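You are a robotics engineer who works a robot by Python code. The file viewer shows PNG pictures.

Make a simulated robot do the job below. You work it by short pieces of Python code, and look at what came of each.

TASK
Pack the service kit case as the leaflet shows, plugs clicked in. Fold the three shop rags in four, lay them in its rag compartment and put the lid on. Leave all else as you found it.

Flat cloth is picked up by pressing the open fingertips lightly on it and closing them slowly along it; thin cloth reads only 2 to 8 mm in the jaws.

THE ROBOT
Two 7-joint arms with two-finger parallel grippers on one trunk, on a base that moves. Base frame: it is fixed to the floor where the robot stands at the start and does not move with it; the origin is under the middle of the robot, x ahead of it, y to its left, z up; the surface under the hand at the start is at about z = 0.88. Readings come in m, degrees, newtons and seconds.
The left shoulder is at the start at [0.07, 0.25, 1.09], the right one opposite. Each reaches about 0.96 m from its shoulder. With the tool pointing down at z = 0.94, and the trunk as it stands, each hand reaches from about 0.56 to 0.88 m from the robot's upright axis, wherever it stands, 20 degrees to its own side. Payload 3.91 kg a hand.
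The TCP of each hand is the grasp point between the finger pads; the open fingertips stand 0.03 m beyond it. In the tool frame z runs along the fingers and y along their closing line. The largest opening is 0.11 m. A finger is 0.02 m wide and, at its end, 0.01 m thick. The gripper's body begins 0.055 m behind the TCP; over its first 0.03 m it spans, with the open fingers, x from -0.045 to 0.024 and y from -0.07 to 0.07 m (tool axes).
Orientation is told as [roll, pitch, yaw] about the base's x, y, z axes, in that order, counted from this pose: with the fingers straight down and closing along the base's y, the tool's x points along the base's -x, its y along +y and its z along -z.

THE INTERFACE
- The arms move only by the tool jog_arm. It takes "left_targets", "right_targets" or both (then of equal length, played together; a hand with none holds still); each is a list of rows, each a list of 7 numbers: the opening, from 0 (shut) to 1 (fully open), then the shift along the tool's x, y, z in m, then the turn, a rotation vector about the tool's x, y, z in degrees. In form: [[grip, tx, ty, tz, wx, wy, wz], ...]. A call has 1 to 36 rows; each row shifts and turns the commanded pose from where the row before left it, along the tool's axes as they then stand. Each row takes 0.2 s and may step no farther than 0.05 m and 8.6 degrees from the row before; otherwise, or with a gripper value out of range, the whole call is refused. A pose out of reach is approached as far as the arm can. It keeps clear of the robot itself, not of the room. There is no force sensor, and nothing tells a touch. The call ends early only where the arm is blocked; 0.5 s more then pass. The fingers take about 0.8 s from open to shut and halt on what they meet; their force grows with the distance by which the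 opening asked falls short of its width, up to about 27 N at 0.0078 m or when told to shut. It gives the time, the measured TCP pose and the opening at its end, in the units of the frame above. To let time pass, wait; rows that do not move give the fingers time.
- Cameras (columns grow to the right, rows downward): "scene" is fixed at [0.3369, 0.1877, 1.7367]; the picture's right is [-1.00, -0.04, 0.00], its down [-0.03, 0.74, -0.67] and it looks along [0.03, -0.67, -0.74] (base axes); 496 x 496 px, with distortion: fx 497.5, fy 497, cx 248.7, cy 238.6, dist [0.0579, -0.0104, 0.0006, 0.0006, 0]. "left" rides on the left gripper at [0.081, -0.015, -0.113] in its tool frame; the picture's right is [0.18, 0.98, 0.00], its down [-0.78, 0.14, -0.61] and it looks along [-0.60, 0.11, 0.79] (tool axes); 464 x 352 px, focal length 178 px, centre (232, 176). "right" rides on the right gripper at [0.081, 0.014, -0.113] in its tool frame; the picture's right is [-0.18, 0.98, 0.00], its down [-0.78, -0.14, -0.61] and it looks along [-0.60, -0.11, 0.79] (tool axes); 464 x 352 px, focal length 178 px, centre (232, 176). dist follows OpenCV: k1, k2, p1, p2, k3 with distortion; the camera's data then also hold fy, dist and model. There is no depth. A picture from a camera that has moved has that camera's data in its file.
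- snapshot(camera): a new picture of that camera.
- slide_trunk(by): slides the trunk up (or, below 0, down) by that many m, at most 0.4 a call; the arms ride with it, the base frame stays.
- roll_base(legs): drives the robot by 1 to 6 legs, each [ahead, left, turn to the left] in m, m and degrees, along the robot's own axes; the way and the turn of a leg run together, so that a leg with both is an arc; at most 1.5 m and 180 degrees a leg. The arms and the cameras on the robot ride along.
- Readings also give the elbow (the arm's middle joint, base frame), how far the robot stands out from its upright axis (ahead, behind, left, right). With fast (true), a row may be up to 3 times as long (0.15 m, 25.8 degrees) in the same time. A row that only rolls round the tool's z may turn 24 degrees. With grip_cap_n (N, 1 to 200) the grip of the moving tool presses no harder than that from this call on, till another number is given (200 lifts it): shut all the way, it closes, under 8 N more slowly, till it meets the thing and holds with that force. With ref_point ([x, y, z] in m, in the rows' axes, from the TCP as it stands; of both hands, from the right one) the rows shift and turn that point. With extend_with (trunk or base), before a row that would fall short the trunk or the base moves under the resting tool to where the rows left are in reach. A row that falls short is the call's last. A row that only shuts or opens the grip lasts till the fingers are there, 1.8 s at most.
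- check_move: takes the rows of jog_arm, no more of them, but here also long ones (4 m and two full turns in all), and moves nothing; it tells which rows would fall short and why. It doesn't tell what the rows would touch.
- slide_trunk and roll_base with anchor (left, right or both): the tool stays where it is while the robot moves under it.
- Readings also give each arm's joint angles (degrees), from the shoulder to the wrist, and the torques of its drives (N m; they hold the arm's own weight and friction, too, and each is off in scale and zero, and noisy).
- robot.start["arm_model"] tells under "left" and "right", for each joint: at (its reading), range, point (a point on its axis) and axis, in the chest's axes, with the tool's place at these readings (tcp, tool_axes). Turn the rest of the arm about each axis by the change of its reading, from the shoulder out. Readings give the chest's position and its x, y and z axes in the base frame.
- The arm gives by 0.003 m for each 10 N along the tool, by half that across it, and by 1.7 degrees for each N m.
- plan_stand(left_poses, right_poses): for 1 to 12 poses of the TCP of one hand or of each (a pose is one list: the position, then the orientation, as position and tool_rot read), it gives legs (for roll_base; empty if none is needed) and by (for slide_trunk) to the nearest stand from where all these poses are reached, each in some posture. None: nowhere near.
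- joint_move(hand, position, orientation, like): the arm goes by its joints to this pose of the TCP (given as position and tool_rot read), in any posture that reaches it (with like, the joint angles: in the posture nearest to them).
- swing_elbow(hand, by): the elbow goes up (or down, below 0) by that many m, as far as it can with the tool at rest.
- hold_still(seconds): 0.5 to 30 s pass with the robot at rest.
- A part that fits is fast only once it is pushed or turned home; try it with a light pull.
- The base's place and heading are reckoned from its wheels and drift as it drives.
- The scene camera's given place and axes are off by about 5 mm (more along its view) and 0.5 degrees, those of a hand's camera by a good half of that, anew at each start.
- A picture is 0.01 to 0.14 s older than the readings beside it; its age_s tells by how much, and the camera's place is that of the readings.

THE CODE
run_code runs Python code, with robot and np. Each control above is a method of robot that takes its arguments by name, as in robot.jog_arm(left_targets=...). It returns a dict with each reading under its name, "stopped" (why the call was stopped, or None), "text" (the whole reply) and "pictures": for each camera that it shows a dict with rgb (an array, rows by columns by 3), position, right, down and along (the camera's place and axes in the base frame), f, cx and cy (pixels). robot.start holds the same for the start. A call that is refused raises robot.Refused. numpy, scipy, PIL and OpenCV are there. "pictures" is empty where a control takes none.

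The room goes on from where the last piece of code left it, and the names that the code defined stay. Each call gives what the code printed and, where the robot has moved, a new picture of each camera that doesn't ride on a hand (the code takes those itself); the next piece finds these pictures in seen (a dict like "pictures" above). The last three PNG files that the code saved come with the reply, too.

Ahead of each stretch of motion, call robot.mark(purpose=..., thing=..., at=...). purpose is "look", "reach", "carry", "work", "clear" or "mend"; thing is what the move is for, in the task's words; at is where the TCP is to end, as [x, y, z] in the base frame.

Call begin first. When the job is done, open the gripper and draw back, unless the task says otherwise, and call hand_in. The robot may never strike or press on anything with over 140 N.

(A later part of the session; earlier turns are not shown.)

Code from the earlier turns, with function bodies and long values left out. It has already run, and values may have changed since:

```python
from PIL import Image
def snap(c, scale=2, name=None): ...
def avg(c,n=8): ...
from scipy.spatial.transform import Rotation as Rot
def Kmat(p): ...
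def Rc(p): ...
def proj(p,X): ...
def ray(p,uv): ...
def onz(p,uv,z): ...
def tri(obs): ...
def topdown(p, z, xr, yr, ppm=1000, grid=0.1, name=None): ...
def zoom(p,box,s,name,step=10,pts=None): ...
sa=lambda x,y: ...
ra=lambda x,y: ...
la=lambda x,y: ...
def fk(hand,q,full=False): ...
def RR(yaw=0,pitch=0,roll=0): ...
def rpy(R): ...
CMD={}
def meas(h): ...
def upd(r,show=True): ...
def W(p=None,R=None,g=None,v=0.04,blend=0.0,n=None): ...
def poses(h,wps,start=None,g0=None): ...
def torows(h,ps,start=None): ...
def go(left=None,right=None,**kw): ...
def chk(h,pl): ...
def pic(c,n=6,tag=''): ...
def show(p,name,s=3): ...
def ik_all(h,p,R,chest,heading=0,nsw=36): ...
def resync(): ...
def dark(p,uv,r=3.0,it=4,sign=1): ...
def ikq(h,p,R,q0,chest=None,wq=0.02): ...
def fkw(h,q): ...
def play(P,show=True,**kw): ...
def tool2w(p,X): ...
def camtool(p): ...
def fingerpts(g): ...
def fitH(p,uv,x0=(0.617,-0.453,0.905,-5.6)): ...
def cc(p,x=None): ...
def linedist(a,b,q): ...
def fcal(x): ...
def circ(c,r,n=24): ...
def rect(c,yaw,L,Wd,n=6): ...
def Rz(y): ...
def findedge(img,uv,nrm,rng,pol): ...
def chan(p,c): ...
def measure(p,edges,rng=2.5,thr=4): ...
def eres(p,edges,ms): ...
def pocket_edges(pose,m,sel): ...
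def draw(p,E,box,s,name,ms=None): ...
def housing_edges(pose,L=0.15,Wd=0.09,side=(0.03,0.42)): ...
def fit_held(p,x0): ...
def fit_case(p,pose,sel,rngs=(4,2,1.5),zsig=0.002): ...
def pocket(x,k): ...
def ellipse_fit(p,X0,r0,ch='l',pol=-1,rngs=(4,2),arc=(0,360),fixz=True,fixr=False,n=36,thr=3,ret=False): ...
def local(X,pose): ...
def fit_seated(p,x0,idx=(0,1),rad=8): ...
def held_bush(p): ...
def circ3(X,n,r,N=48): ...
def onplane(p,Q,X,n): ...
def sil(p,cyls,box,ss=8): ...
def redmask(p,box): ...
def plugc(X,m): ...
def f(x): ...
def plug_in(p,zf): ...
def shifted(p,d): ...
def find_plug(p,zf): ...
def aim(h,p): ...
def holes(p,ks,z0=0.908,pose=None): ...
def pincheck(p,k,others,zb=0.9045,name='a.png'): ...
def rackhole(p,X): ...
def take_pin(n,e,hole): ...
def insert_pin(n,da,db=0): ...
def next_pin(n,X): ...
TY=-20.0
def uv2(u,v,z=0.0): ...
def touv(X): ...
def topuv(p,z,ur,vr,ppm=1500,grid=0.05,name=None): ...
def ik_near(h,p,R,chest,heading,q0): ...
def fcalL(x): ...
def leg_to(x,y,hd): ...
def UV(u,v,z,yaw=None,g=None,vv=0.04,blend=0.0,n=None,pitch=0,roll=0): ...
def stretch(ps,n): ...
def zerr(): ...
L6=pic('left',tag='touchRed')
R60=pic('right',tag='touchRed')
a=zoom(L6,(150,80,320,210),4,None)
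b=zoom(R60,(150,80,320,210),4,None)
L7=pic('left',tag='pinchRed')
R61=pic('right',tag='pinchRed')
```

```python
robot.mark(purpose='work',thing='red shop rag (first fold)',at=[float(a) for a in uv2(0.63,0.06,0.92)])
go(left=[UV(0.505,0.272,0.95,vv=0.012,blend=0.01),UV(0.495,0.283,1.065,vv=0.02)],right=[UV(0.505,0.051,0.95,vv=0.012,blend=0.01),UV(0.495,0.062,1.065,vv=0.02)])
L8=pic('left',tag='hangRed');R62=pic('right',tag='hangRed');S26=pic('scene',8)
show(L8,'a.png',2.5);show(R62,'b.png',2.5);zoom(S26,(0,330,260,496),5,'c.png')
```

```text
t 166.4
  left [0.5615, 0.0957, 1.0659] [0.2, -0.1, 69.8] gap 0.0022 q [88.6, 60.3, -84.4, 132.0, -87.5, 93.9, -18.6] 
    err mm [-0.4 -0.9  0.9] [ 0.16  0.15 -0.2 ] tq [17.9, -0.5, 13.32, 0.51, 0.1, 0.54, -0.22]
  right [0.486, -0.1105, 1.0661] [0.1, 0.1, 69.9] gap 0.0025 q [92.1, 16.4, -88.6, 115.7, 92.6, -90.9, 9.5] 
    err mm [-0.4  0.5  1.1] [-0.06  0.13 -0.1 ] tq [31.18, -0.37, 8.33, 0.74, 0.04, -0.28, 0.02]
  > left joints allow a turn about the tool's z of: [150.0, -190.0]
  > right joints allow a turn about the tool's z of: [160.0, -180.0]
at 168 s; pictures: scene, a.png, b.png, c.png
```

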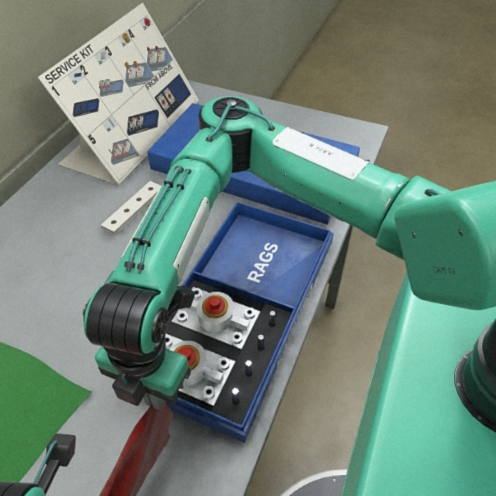

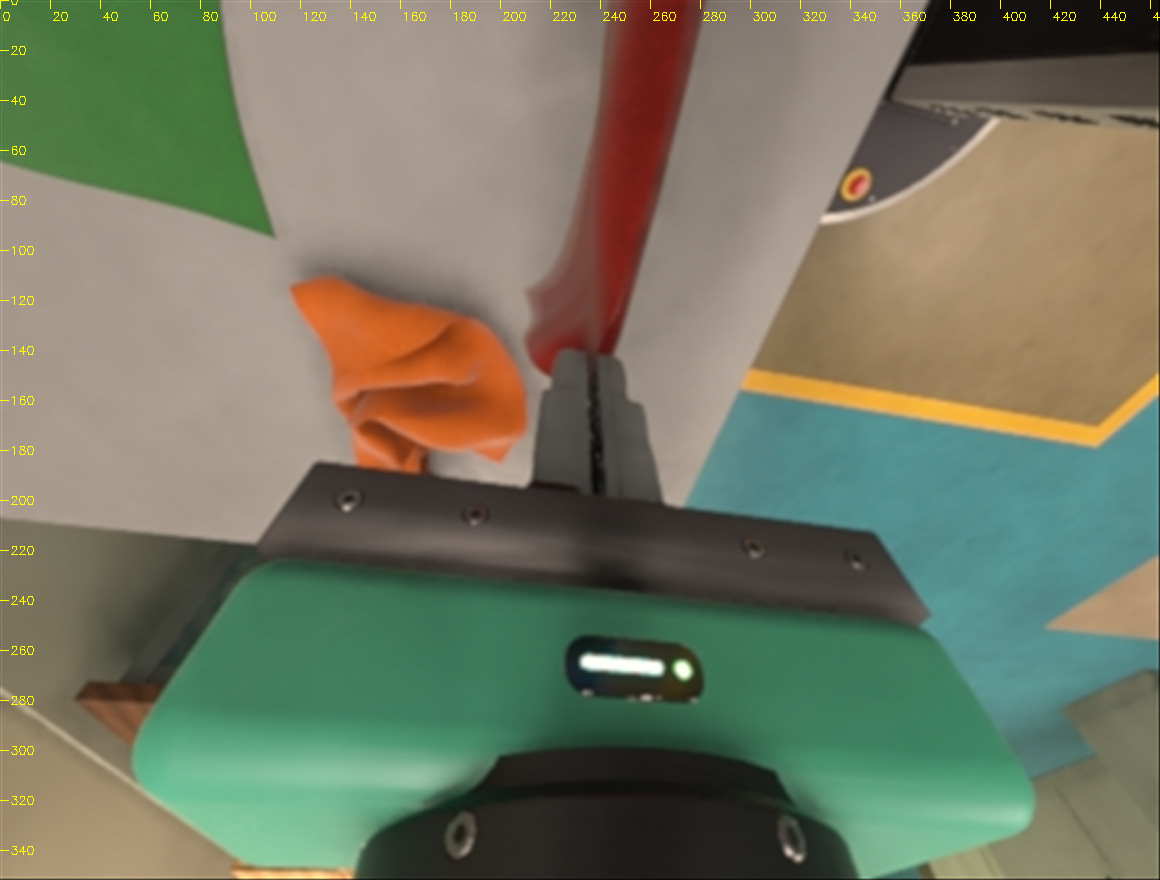

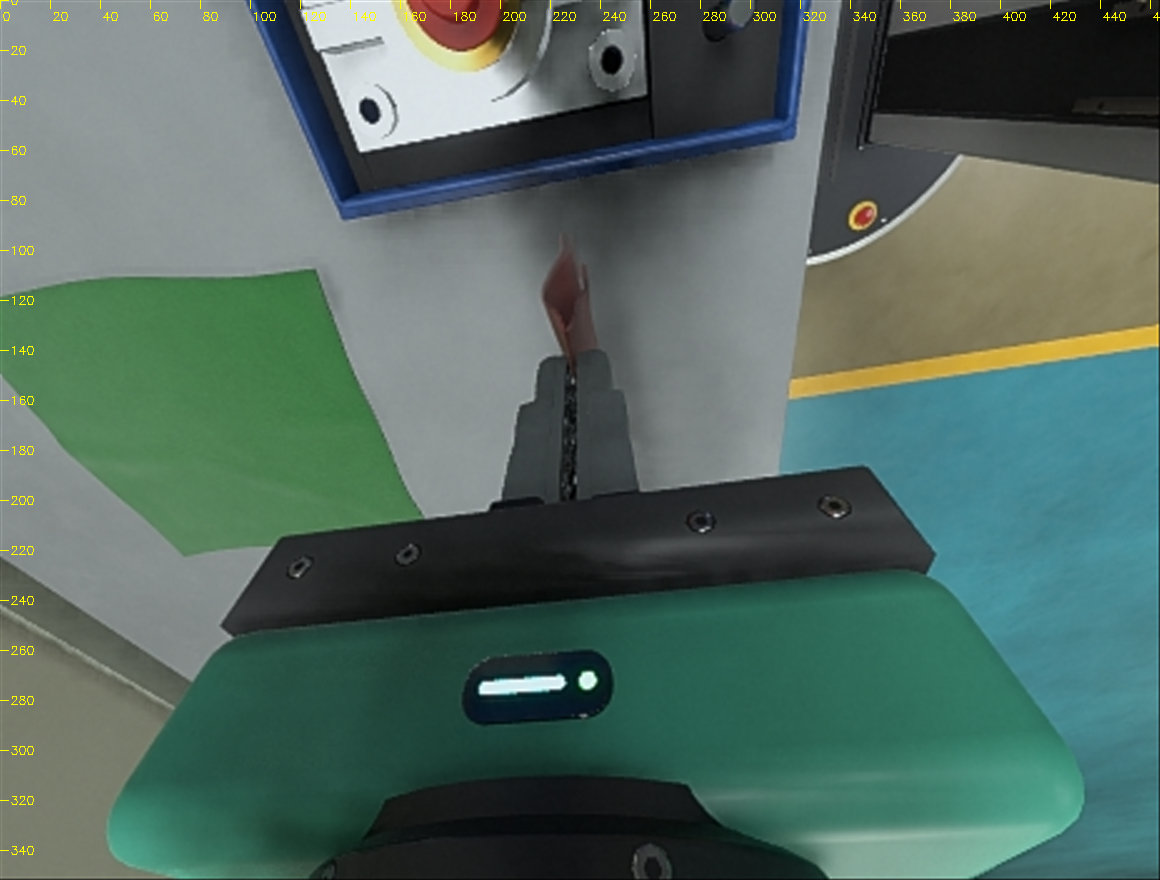

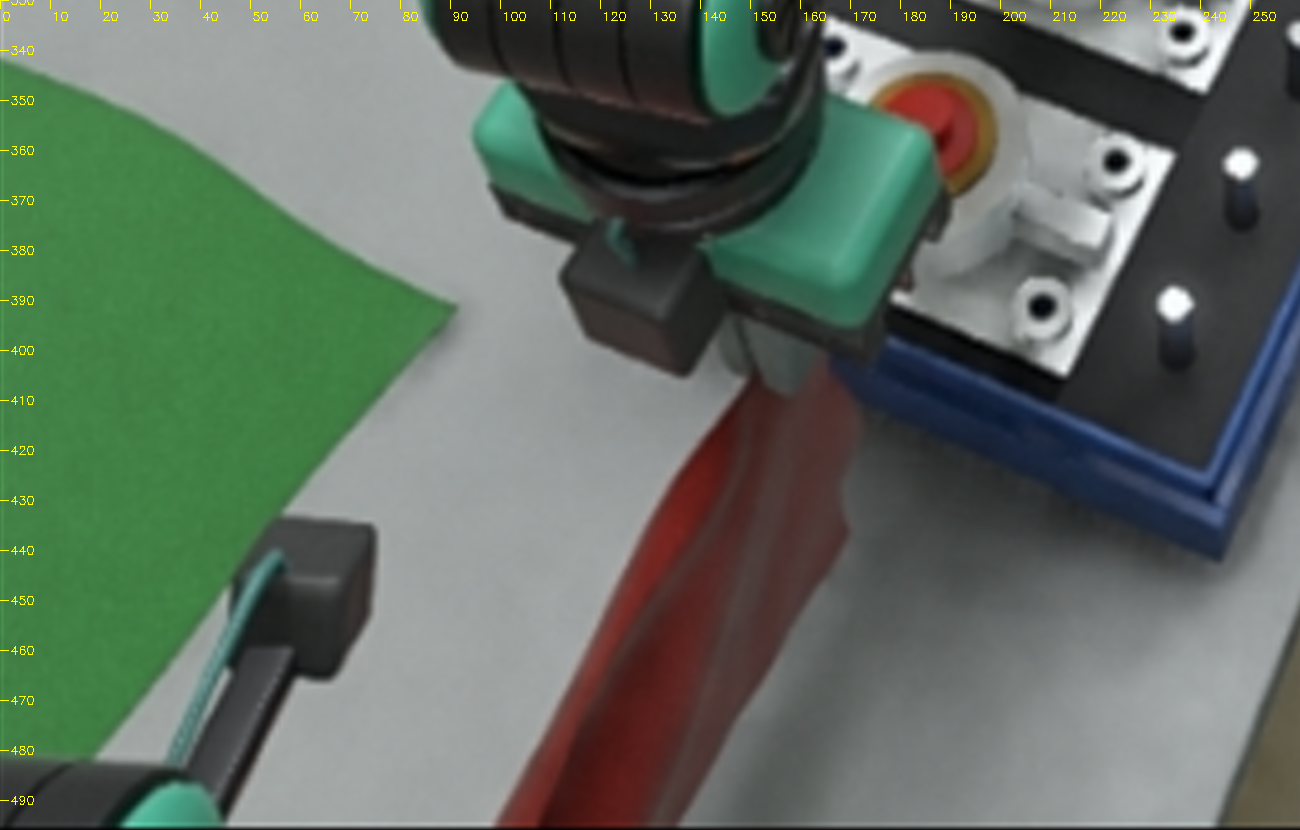

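```python
ZT=0.9128-0.03   # tip height on the table, in told poses
def tilt(yaw,about_v=0,about_u=0): return Rz(TY)@Rot.from_euler('yx',[about_v,about_u],degrees=True).as_matrix()@Rz(-TY)@RR(yaw)
def TP(u,v,h,R,g=None,vv=0.04,blend=0.0,n=None): return W(uv2(u,v,ZT+h)-0.03*R[:,2],R,g,vv,blend,n)
def lay(v): return [TP(0.520,v,0.118,tilt(70,3),vv=0.018,blend=0.01),TP(0.575,v,0.062,tilt(70,13),vv=0.018,blend=0.02),TP(0.625,v,0.024,tilt(70,22),vv=0.018,blend=0.01),TP(0.645,v,0.012,tilt(70,25),vv=0.014)]
go(left=lay(0.284),right=lay(0.061))
L9=pic('left',tag='laidRed');R63=pic('right',tag='laidRed');S27=pic('scene',8)
show(L9,'a.png',2.5);show(R63,'b.png',2.5);zoom(S27,(0,330,260,496),5,'c.png')
```

```text
t 171.3
  left [0.7138, 0.0404, 0.9223] [24.8, 0.2, 70.0] gap 0.0022 q [76.8, 38.8, -90.3, 82.3, -82.1, 97.8, -46.1] 
    err mm [-1.3 -1.5  0.3] [-0.26 -0.12  0.  ] tq [29.1, 2.09, 14.29, 2.74, 0.48, 0.93, -0.26]
  right [0.639, -0.1667, 0.9227] [24.9, -0.1, 70.1] gap 0.0025 q [77.3, 7.6, -91.2, 66.7, 100.8, -94.8, -30.7] 
    err mm [0.1 0.9 0.7] [ 0.06 -0.13  0.1 ] tq [38.82, 0.1, 7.85, 2.72, 0.24, -0.5, 0.08]
  > left joints allow a turn about the tool's z of: [120.0, -220.0]
  > right joints allow a turn about the tool's z of: [210.0, -140.0]
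at 171 s; pictures: scene, a.png, b.png, c.png
```

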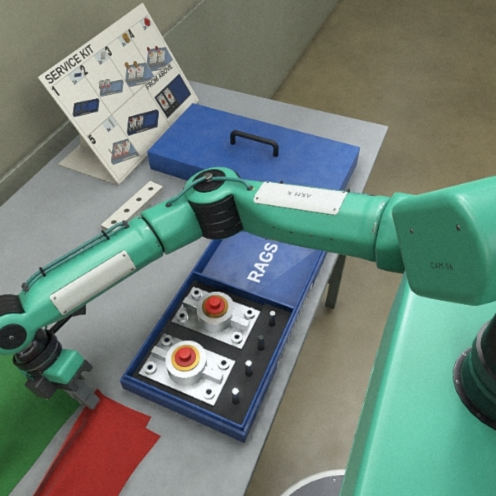

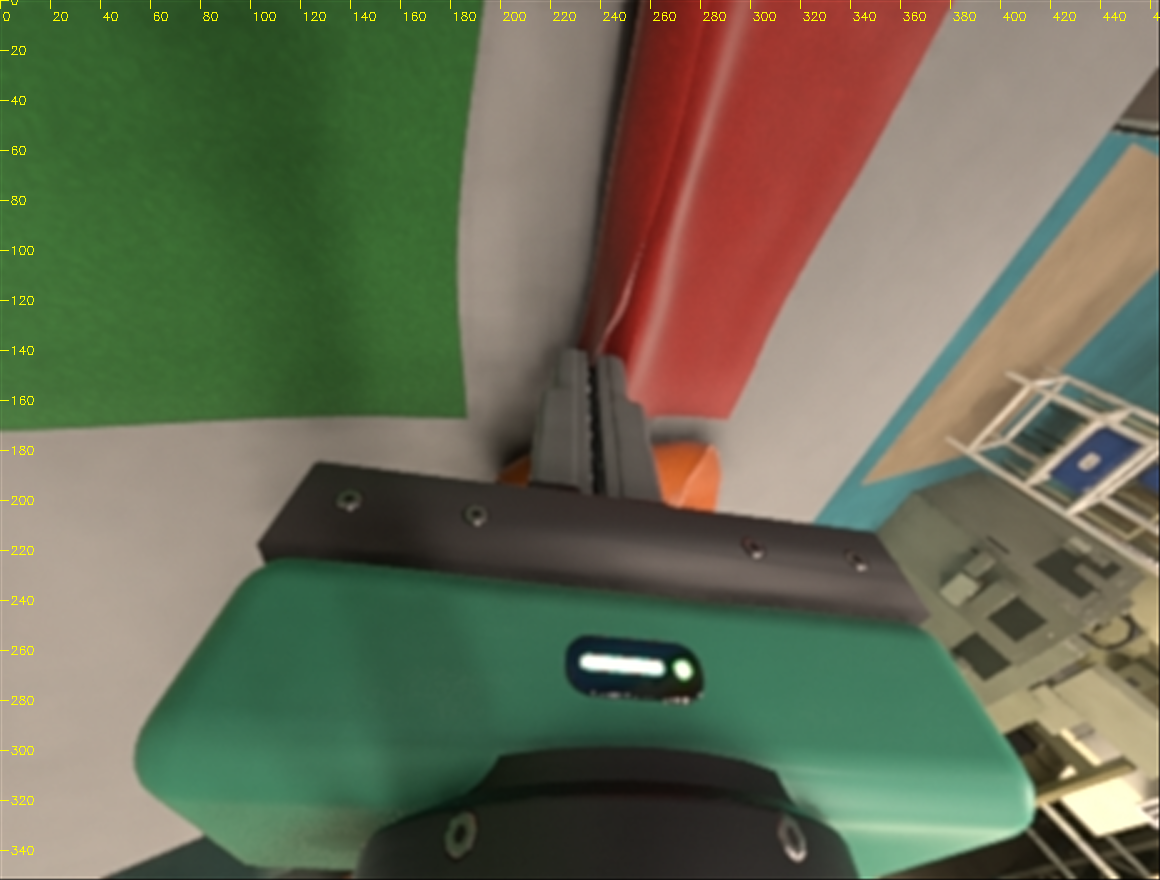

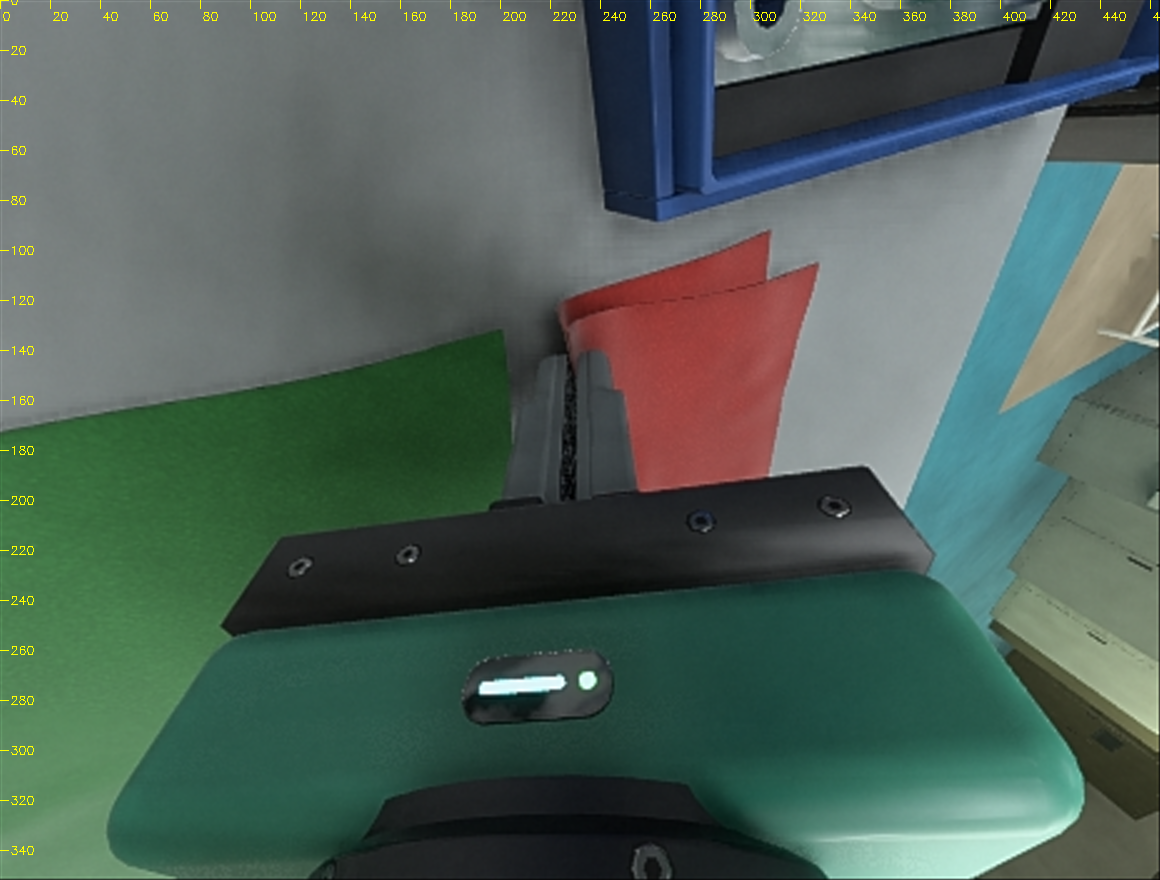

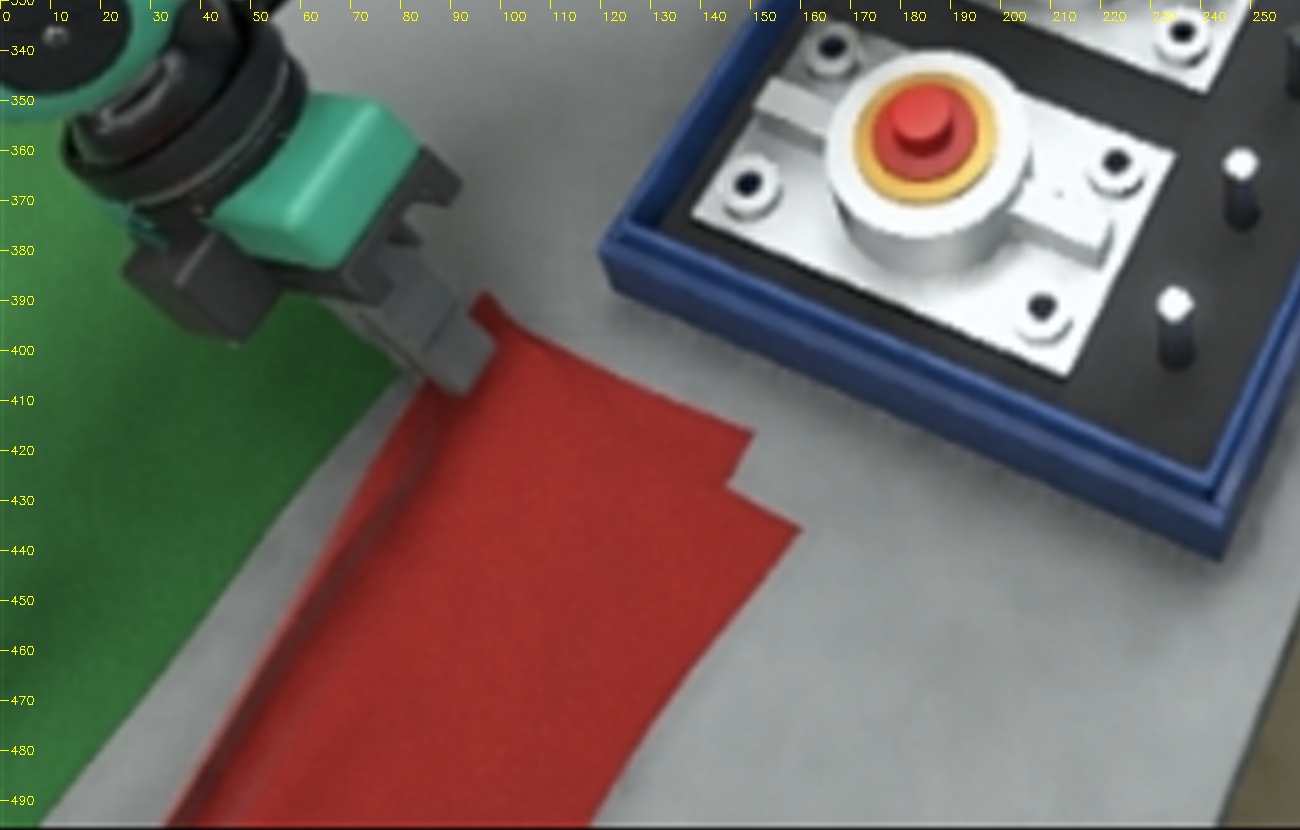

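```python
robot.mark(purpose='clear',thing='red shop rag',at=[float(a) for a in uv2(0.60,0.12,1.06)])
go(left=[W(g=0.2,n=2),TP(0.665,0.284,0.05,tilt(70,20),0.25,vv=0.02,blend=0.015),UV(0.62,0.38,1.08,55,0.46,n=10)],
   right=[W(g=0.2,n=2),TP(0.665,0.061,0.05,tilt(70,20),0.25,vv=0.02,blend=0.015),UV(0.59,0.11,1.06,5,0.46,n=10)])
L10=pic('left',tag='halfRed');R64=pic('right',tag='halfRed');S28=pic('scene',8)
show(R64,'a.png',3);topuv(cc(R64),0.885,(0.42,0.75),(-0.03,0.4),3000,0.02,'b.png');zoom(S28,(0,330,260,496),5,'c.png')
```

```text
t 179.9
  left [0.7125, 0.1436, 1.0802] [0.1, 0.4, 54.9] gap 0.0502 q [89.1, 61.9, -83.6, 108.2, -88.5, 95.2, -58.9] 
    err mm [-0.1 -1.4  0.2] [-0.27  0.31 -0.1 ] tq [20.73, -0.39, 14.7, 0.6, 0.39, 0.73, -0.24]
  right [0.5925, -0.0988, 1.0609] [-0.1, -0.3, 5.0] gap 0.0505 q [94.3, 9.5, -92.7, 95.6, 93.5, -87.5, 61.0] 
    err mm [ 0.5 -0.4  0.9] [-0.07 -0.31 -0.  ] tq [33.78, 0.49, 9.85, 0.89, 0.06, -0.14, 0.03]
  > left joints allow a turn about the tool's z of: [110.0, -230.0]
  > right joints allow a turn about the tool's z of: [110.0, -230.0]
at 180 s; pictures: scene, a.png, b.png, c.png
```

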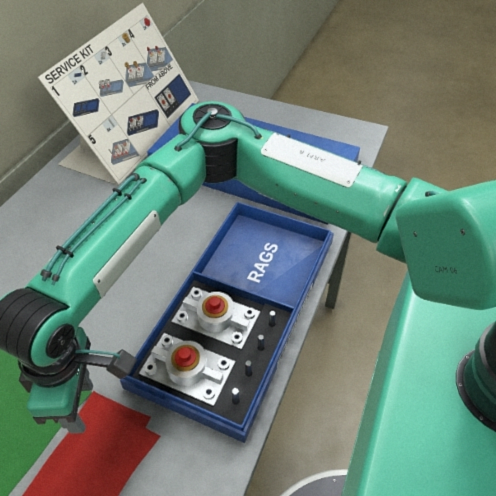

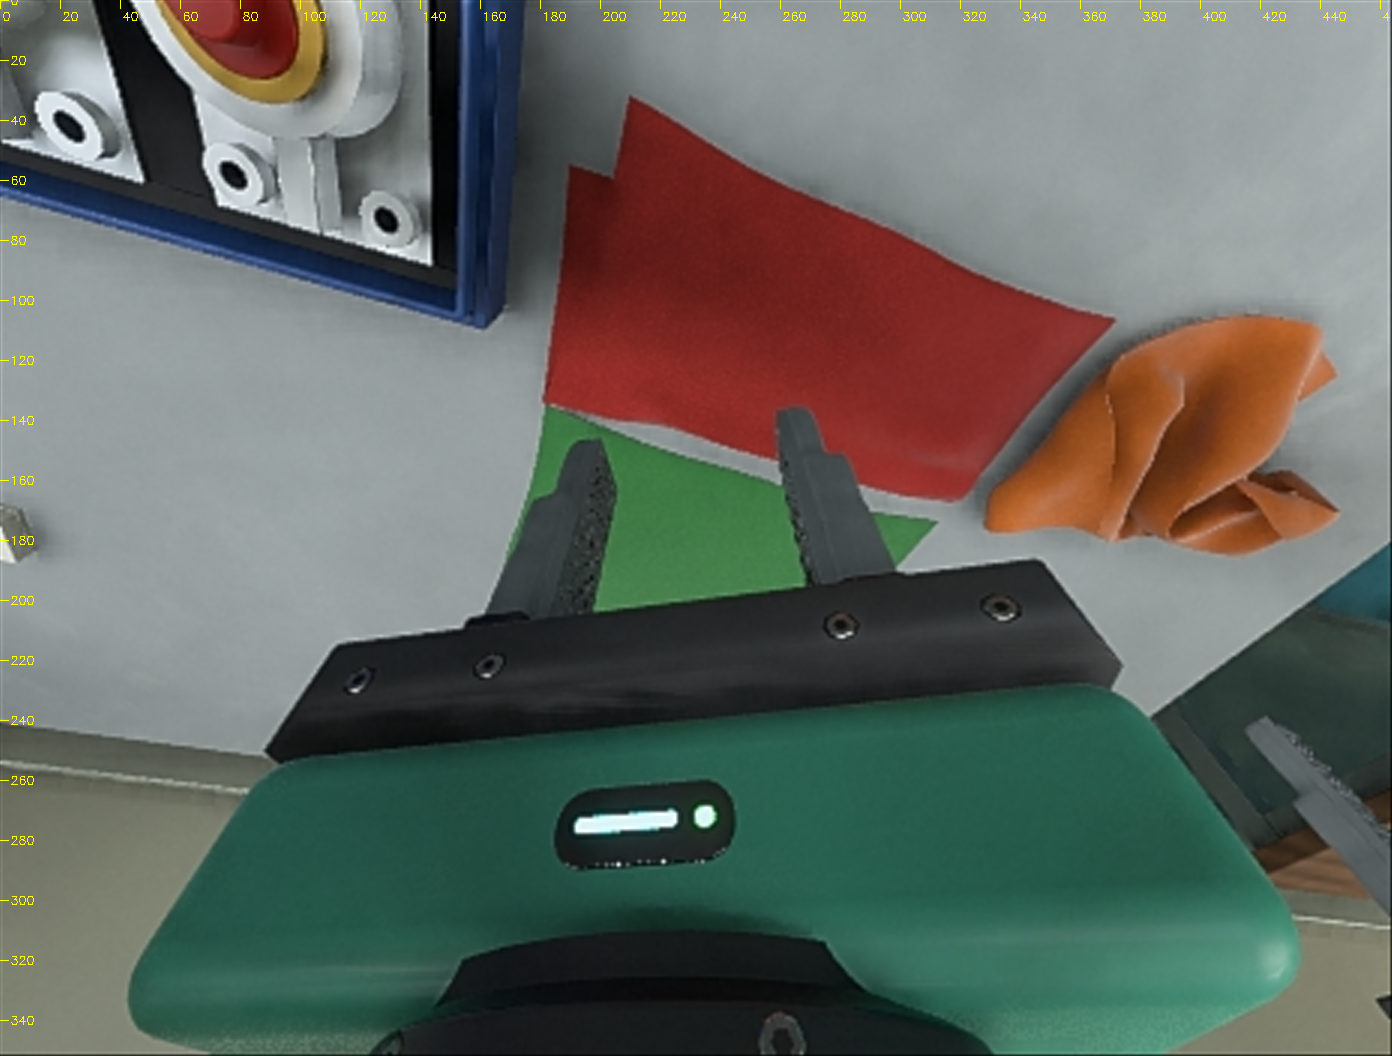

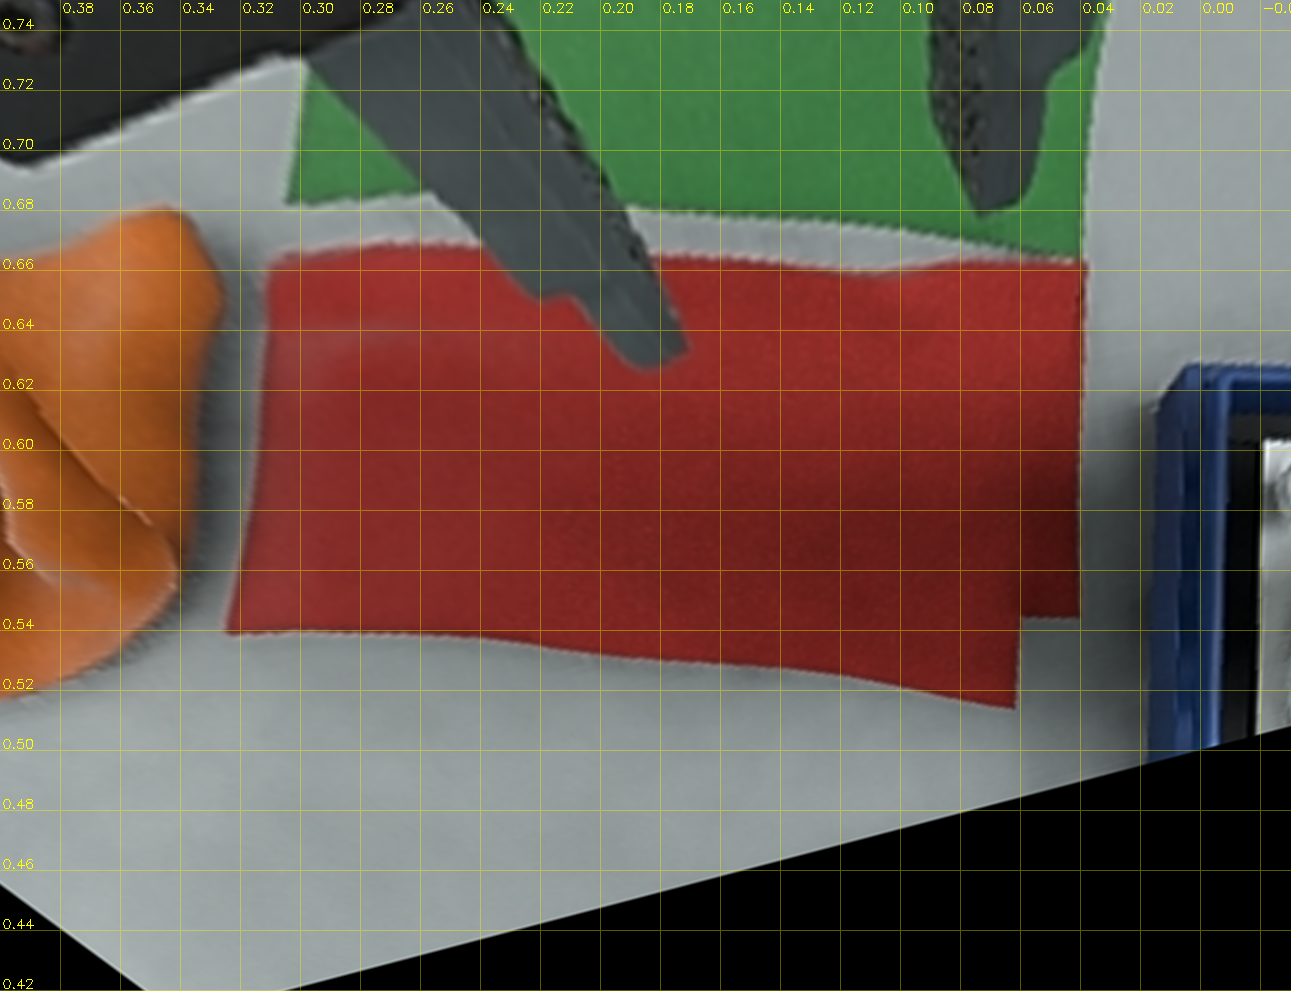

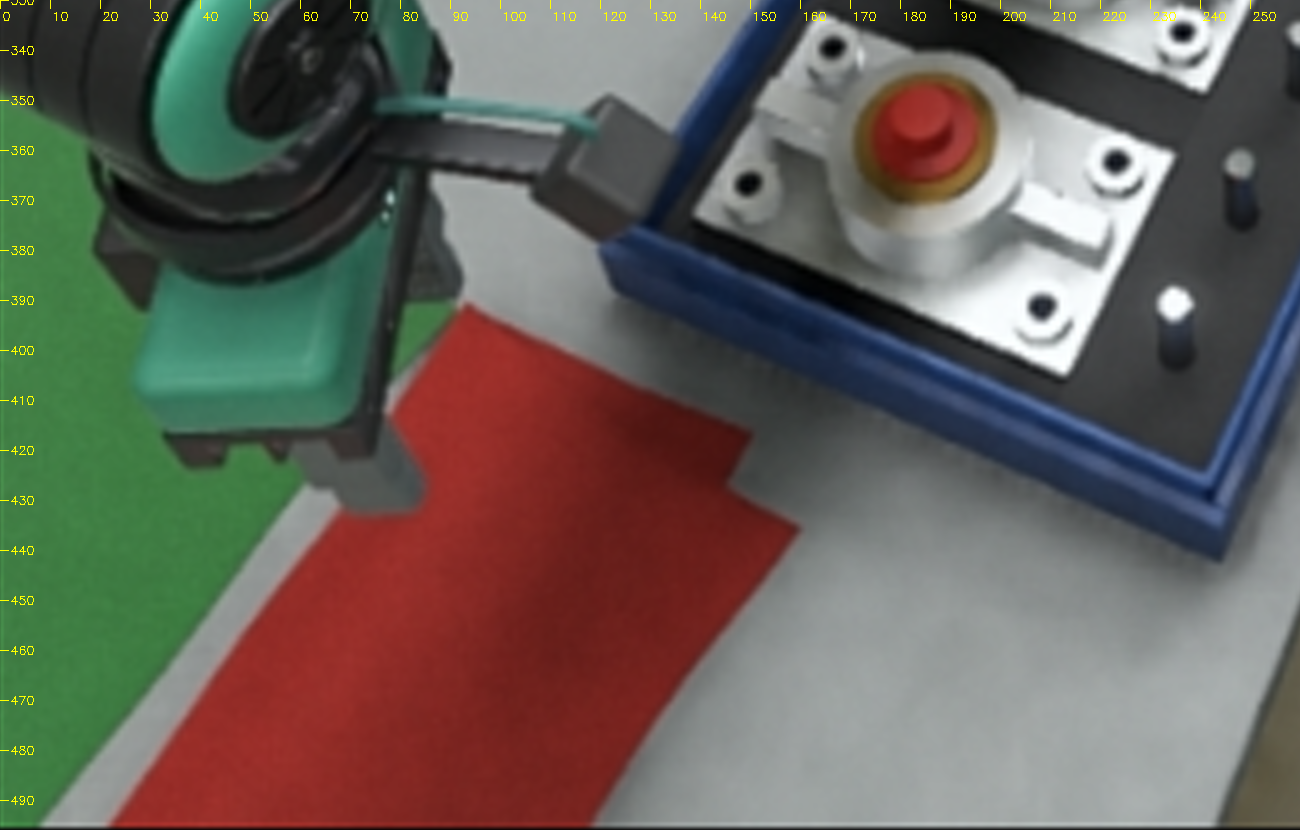

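```python
a=topuv(cc(L7),0.884,(0.35,0.69),(0.16,0.33),3500,0.02);b=topuv(cc(R61),0.884,(0.35,0.69),(-0.01,0.16),3500,0.02);Image.fromarray(np.hstack([a,b])).save('a.png')
br=lambda p,k:np.clip(p['rgb'].astype(float)*k,0,255).astype(np.uint8)
Image.fromarray(np.hstack([zoom(br(p,1.8),(200,85,260,185),8,None) for p in(R61,R62,R63)])).save('b.png')
zoom(br(R64,1.6),(170,20,380,180),6.5,'c.png')
```

```text
at 180 s; pictures: a.png, b.png, c.png
```

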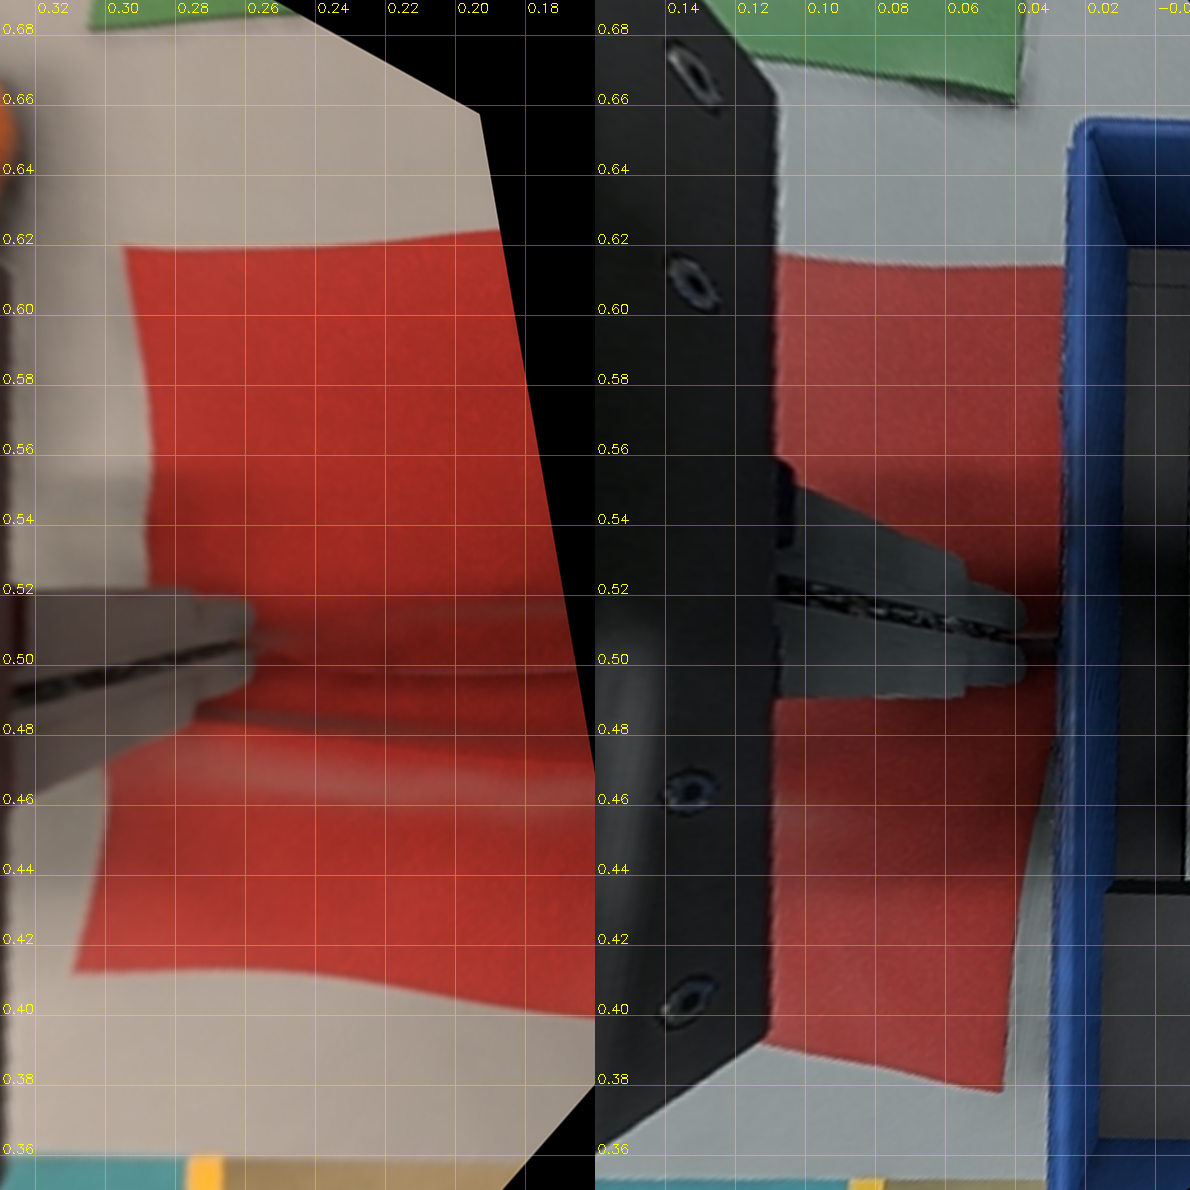

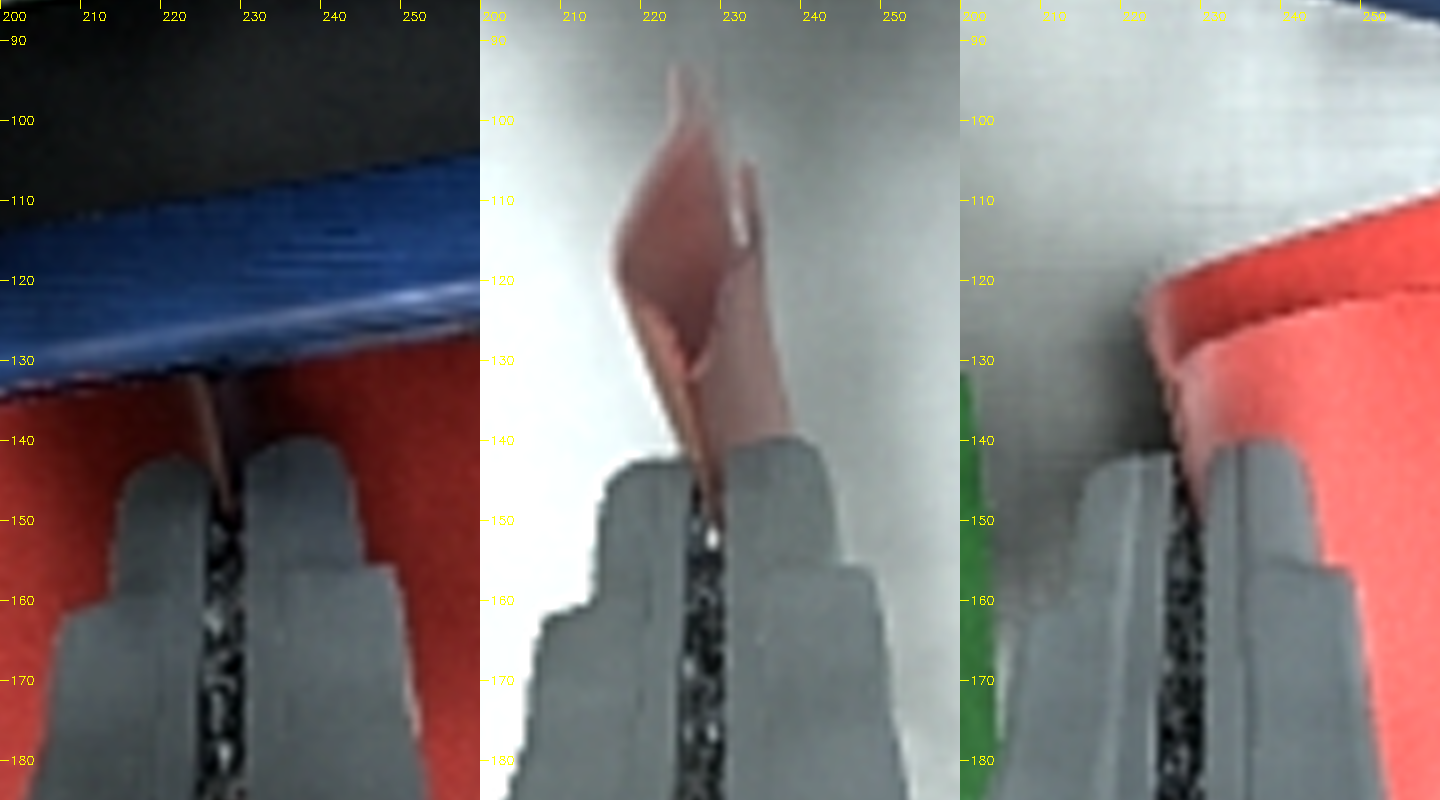

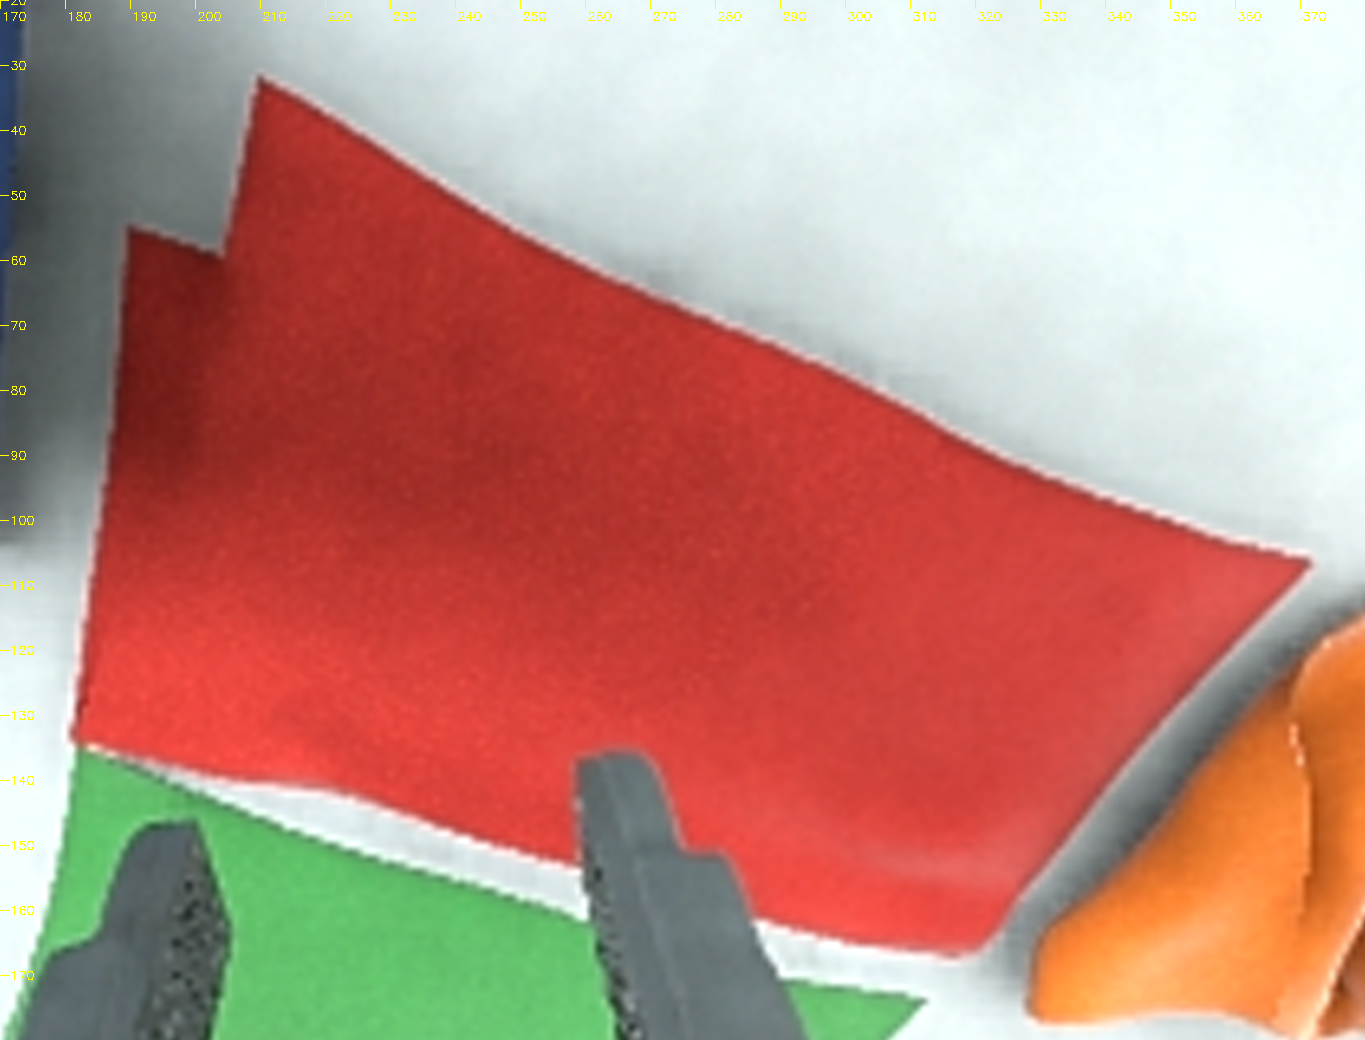

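```python
robot.mark(purpose='reach',thing='red shop rag (middle, for the second fold)',at=[float(a) for a in uv2(0.6,0.179,0.912)])
go(left=[UV(0.79,0.34,1.06,70,0.46,n=8)],right=[UV(0.600,0.179,0.965,-20,0.46,vv=0.03,blend=0.015),UV(0.600,0.179,0.925,vv=0.02,blend=0.003),UV(0.600,0.179,0.9105,vv=0.006)])
R65=pic('right',tag='touchRed2');L11=pic('left',tag='preGreenL');print(zerr())
topuv(cc(R65),0.885,(0.48,0.72),(0.0,0.36),3000,0.02,'b.png');topuv(cc(L11),0.883,(0.62,1.0),(0.15,0.4),2500,0.02,'a.png')
```

```text
t 182.1
  left [0.8573, 0.0485, 1.0604] [0.0, -0.1, 69.7] gap 0.0502 q [89.4, 39.0, -86.2, 72.5, -91.8, 93.1, -56.9] 
    err mm [-1.3 -0.8  0.4] [ 0.09 -0.03 -0.3 ] tq [30.39, -0.22, 14.66, 0.72, 0.16, 0.51, -0.36]
  right [0.625, -0.0364, 0.9126] [0.4, -0.1, -20.0] gap 0.0505 q [82.7, -1.7, -100.9, 80.9, 84.0, -77.9, 84.1] 
    err mm [-0.   0.6  2.1] [ 0.34 -0.23  0.  ] tq [32.64, -1.95, 6.99, 1.83, 0.12, 0.17, -0.03]
  > left joints allow a turn about the tool's z of: [110.0, -230.0]
  > right joints allow a turn about the tool's z of: [90.0, -250.0]
{'left': 0.4, 'right': 2.1}
at 182 s; pictures: scene, b.png, a.png
```

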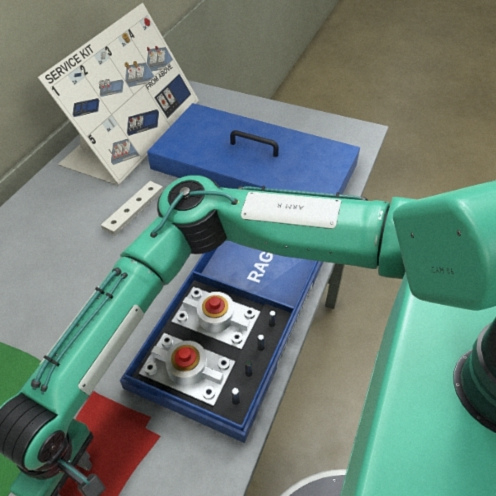

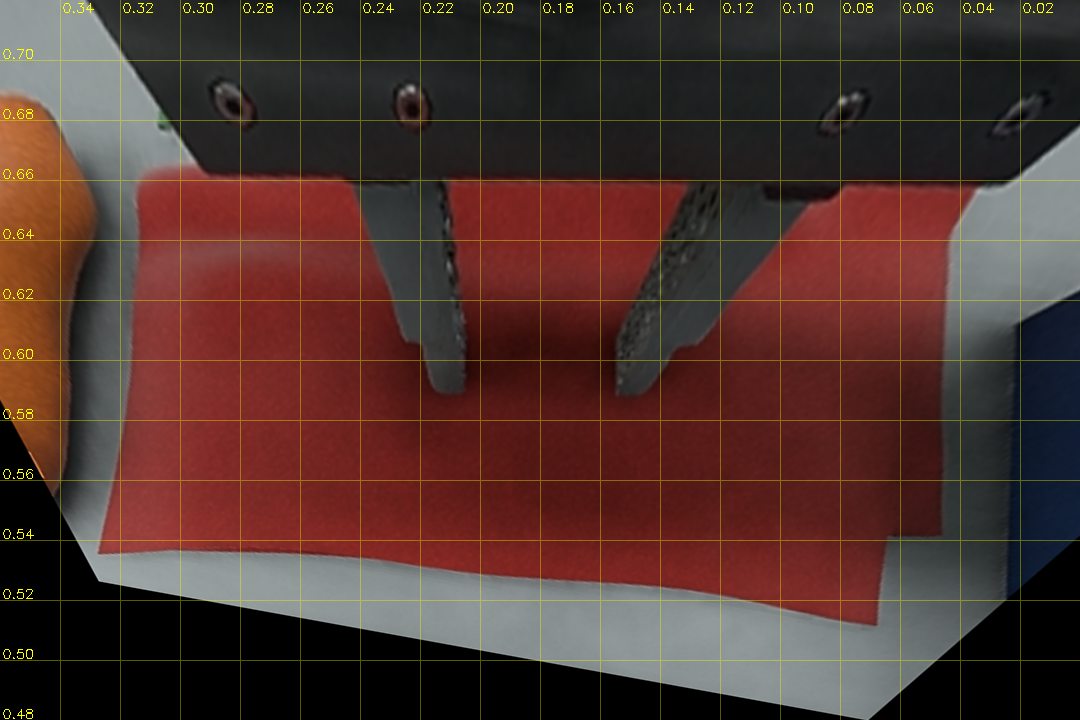

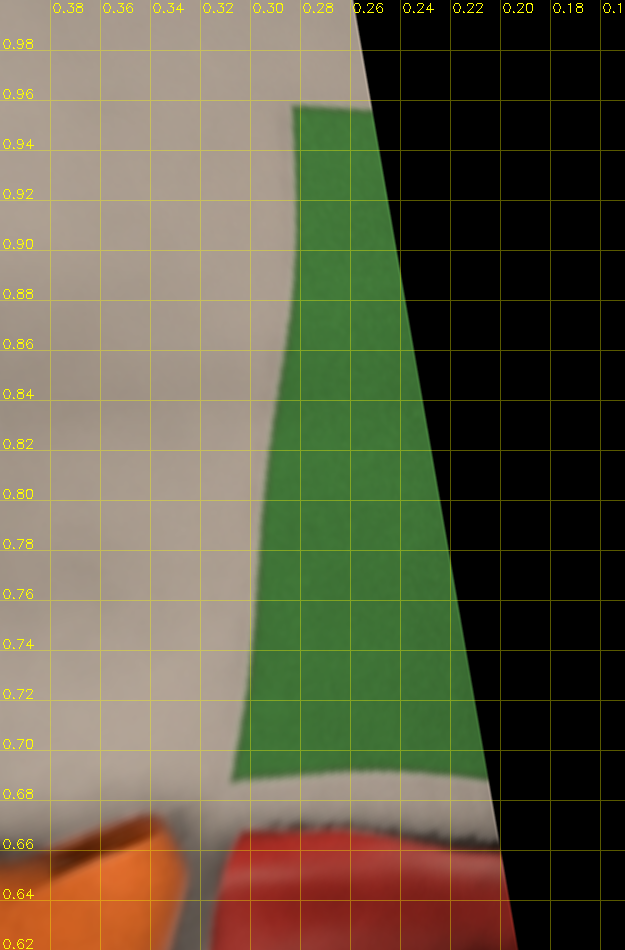

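```python
go(right=[W(CMD['right'][0]-[0,0,0.0015],n=1),W(g=0.0,n=9)])
R66=pic('right',tag='pinchRed2')
topuv(cc(R66),0.885,(0.48,0.72),(0.0,0.36),3000,0.02,'b.png');show(R66,'a.png',2.5)
```

```text
t 185.7
  right [0.6252, -0.0362, 0.9125] [0.2, 0.0, -20.2] gap 0.0034 q [82.6, -1.8, -100.7, 80.7, 84.1, -78.2, 84.1] 
    err mm [0.2 0.8 3.5] [ 0.19 -0.07 -0.2 ] tq [31.97, -0.27, 6.58, 1.65, 0.07, -0.3, 0.0]
  > right joints allow a turn about the tool's z of: [90.0, -250.0]
at 186 s; pictures: scene, b.png, a.png
```

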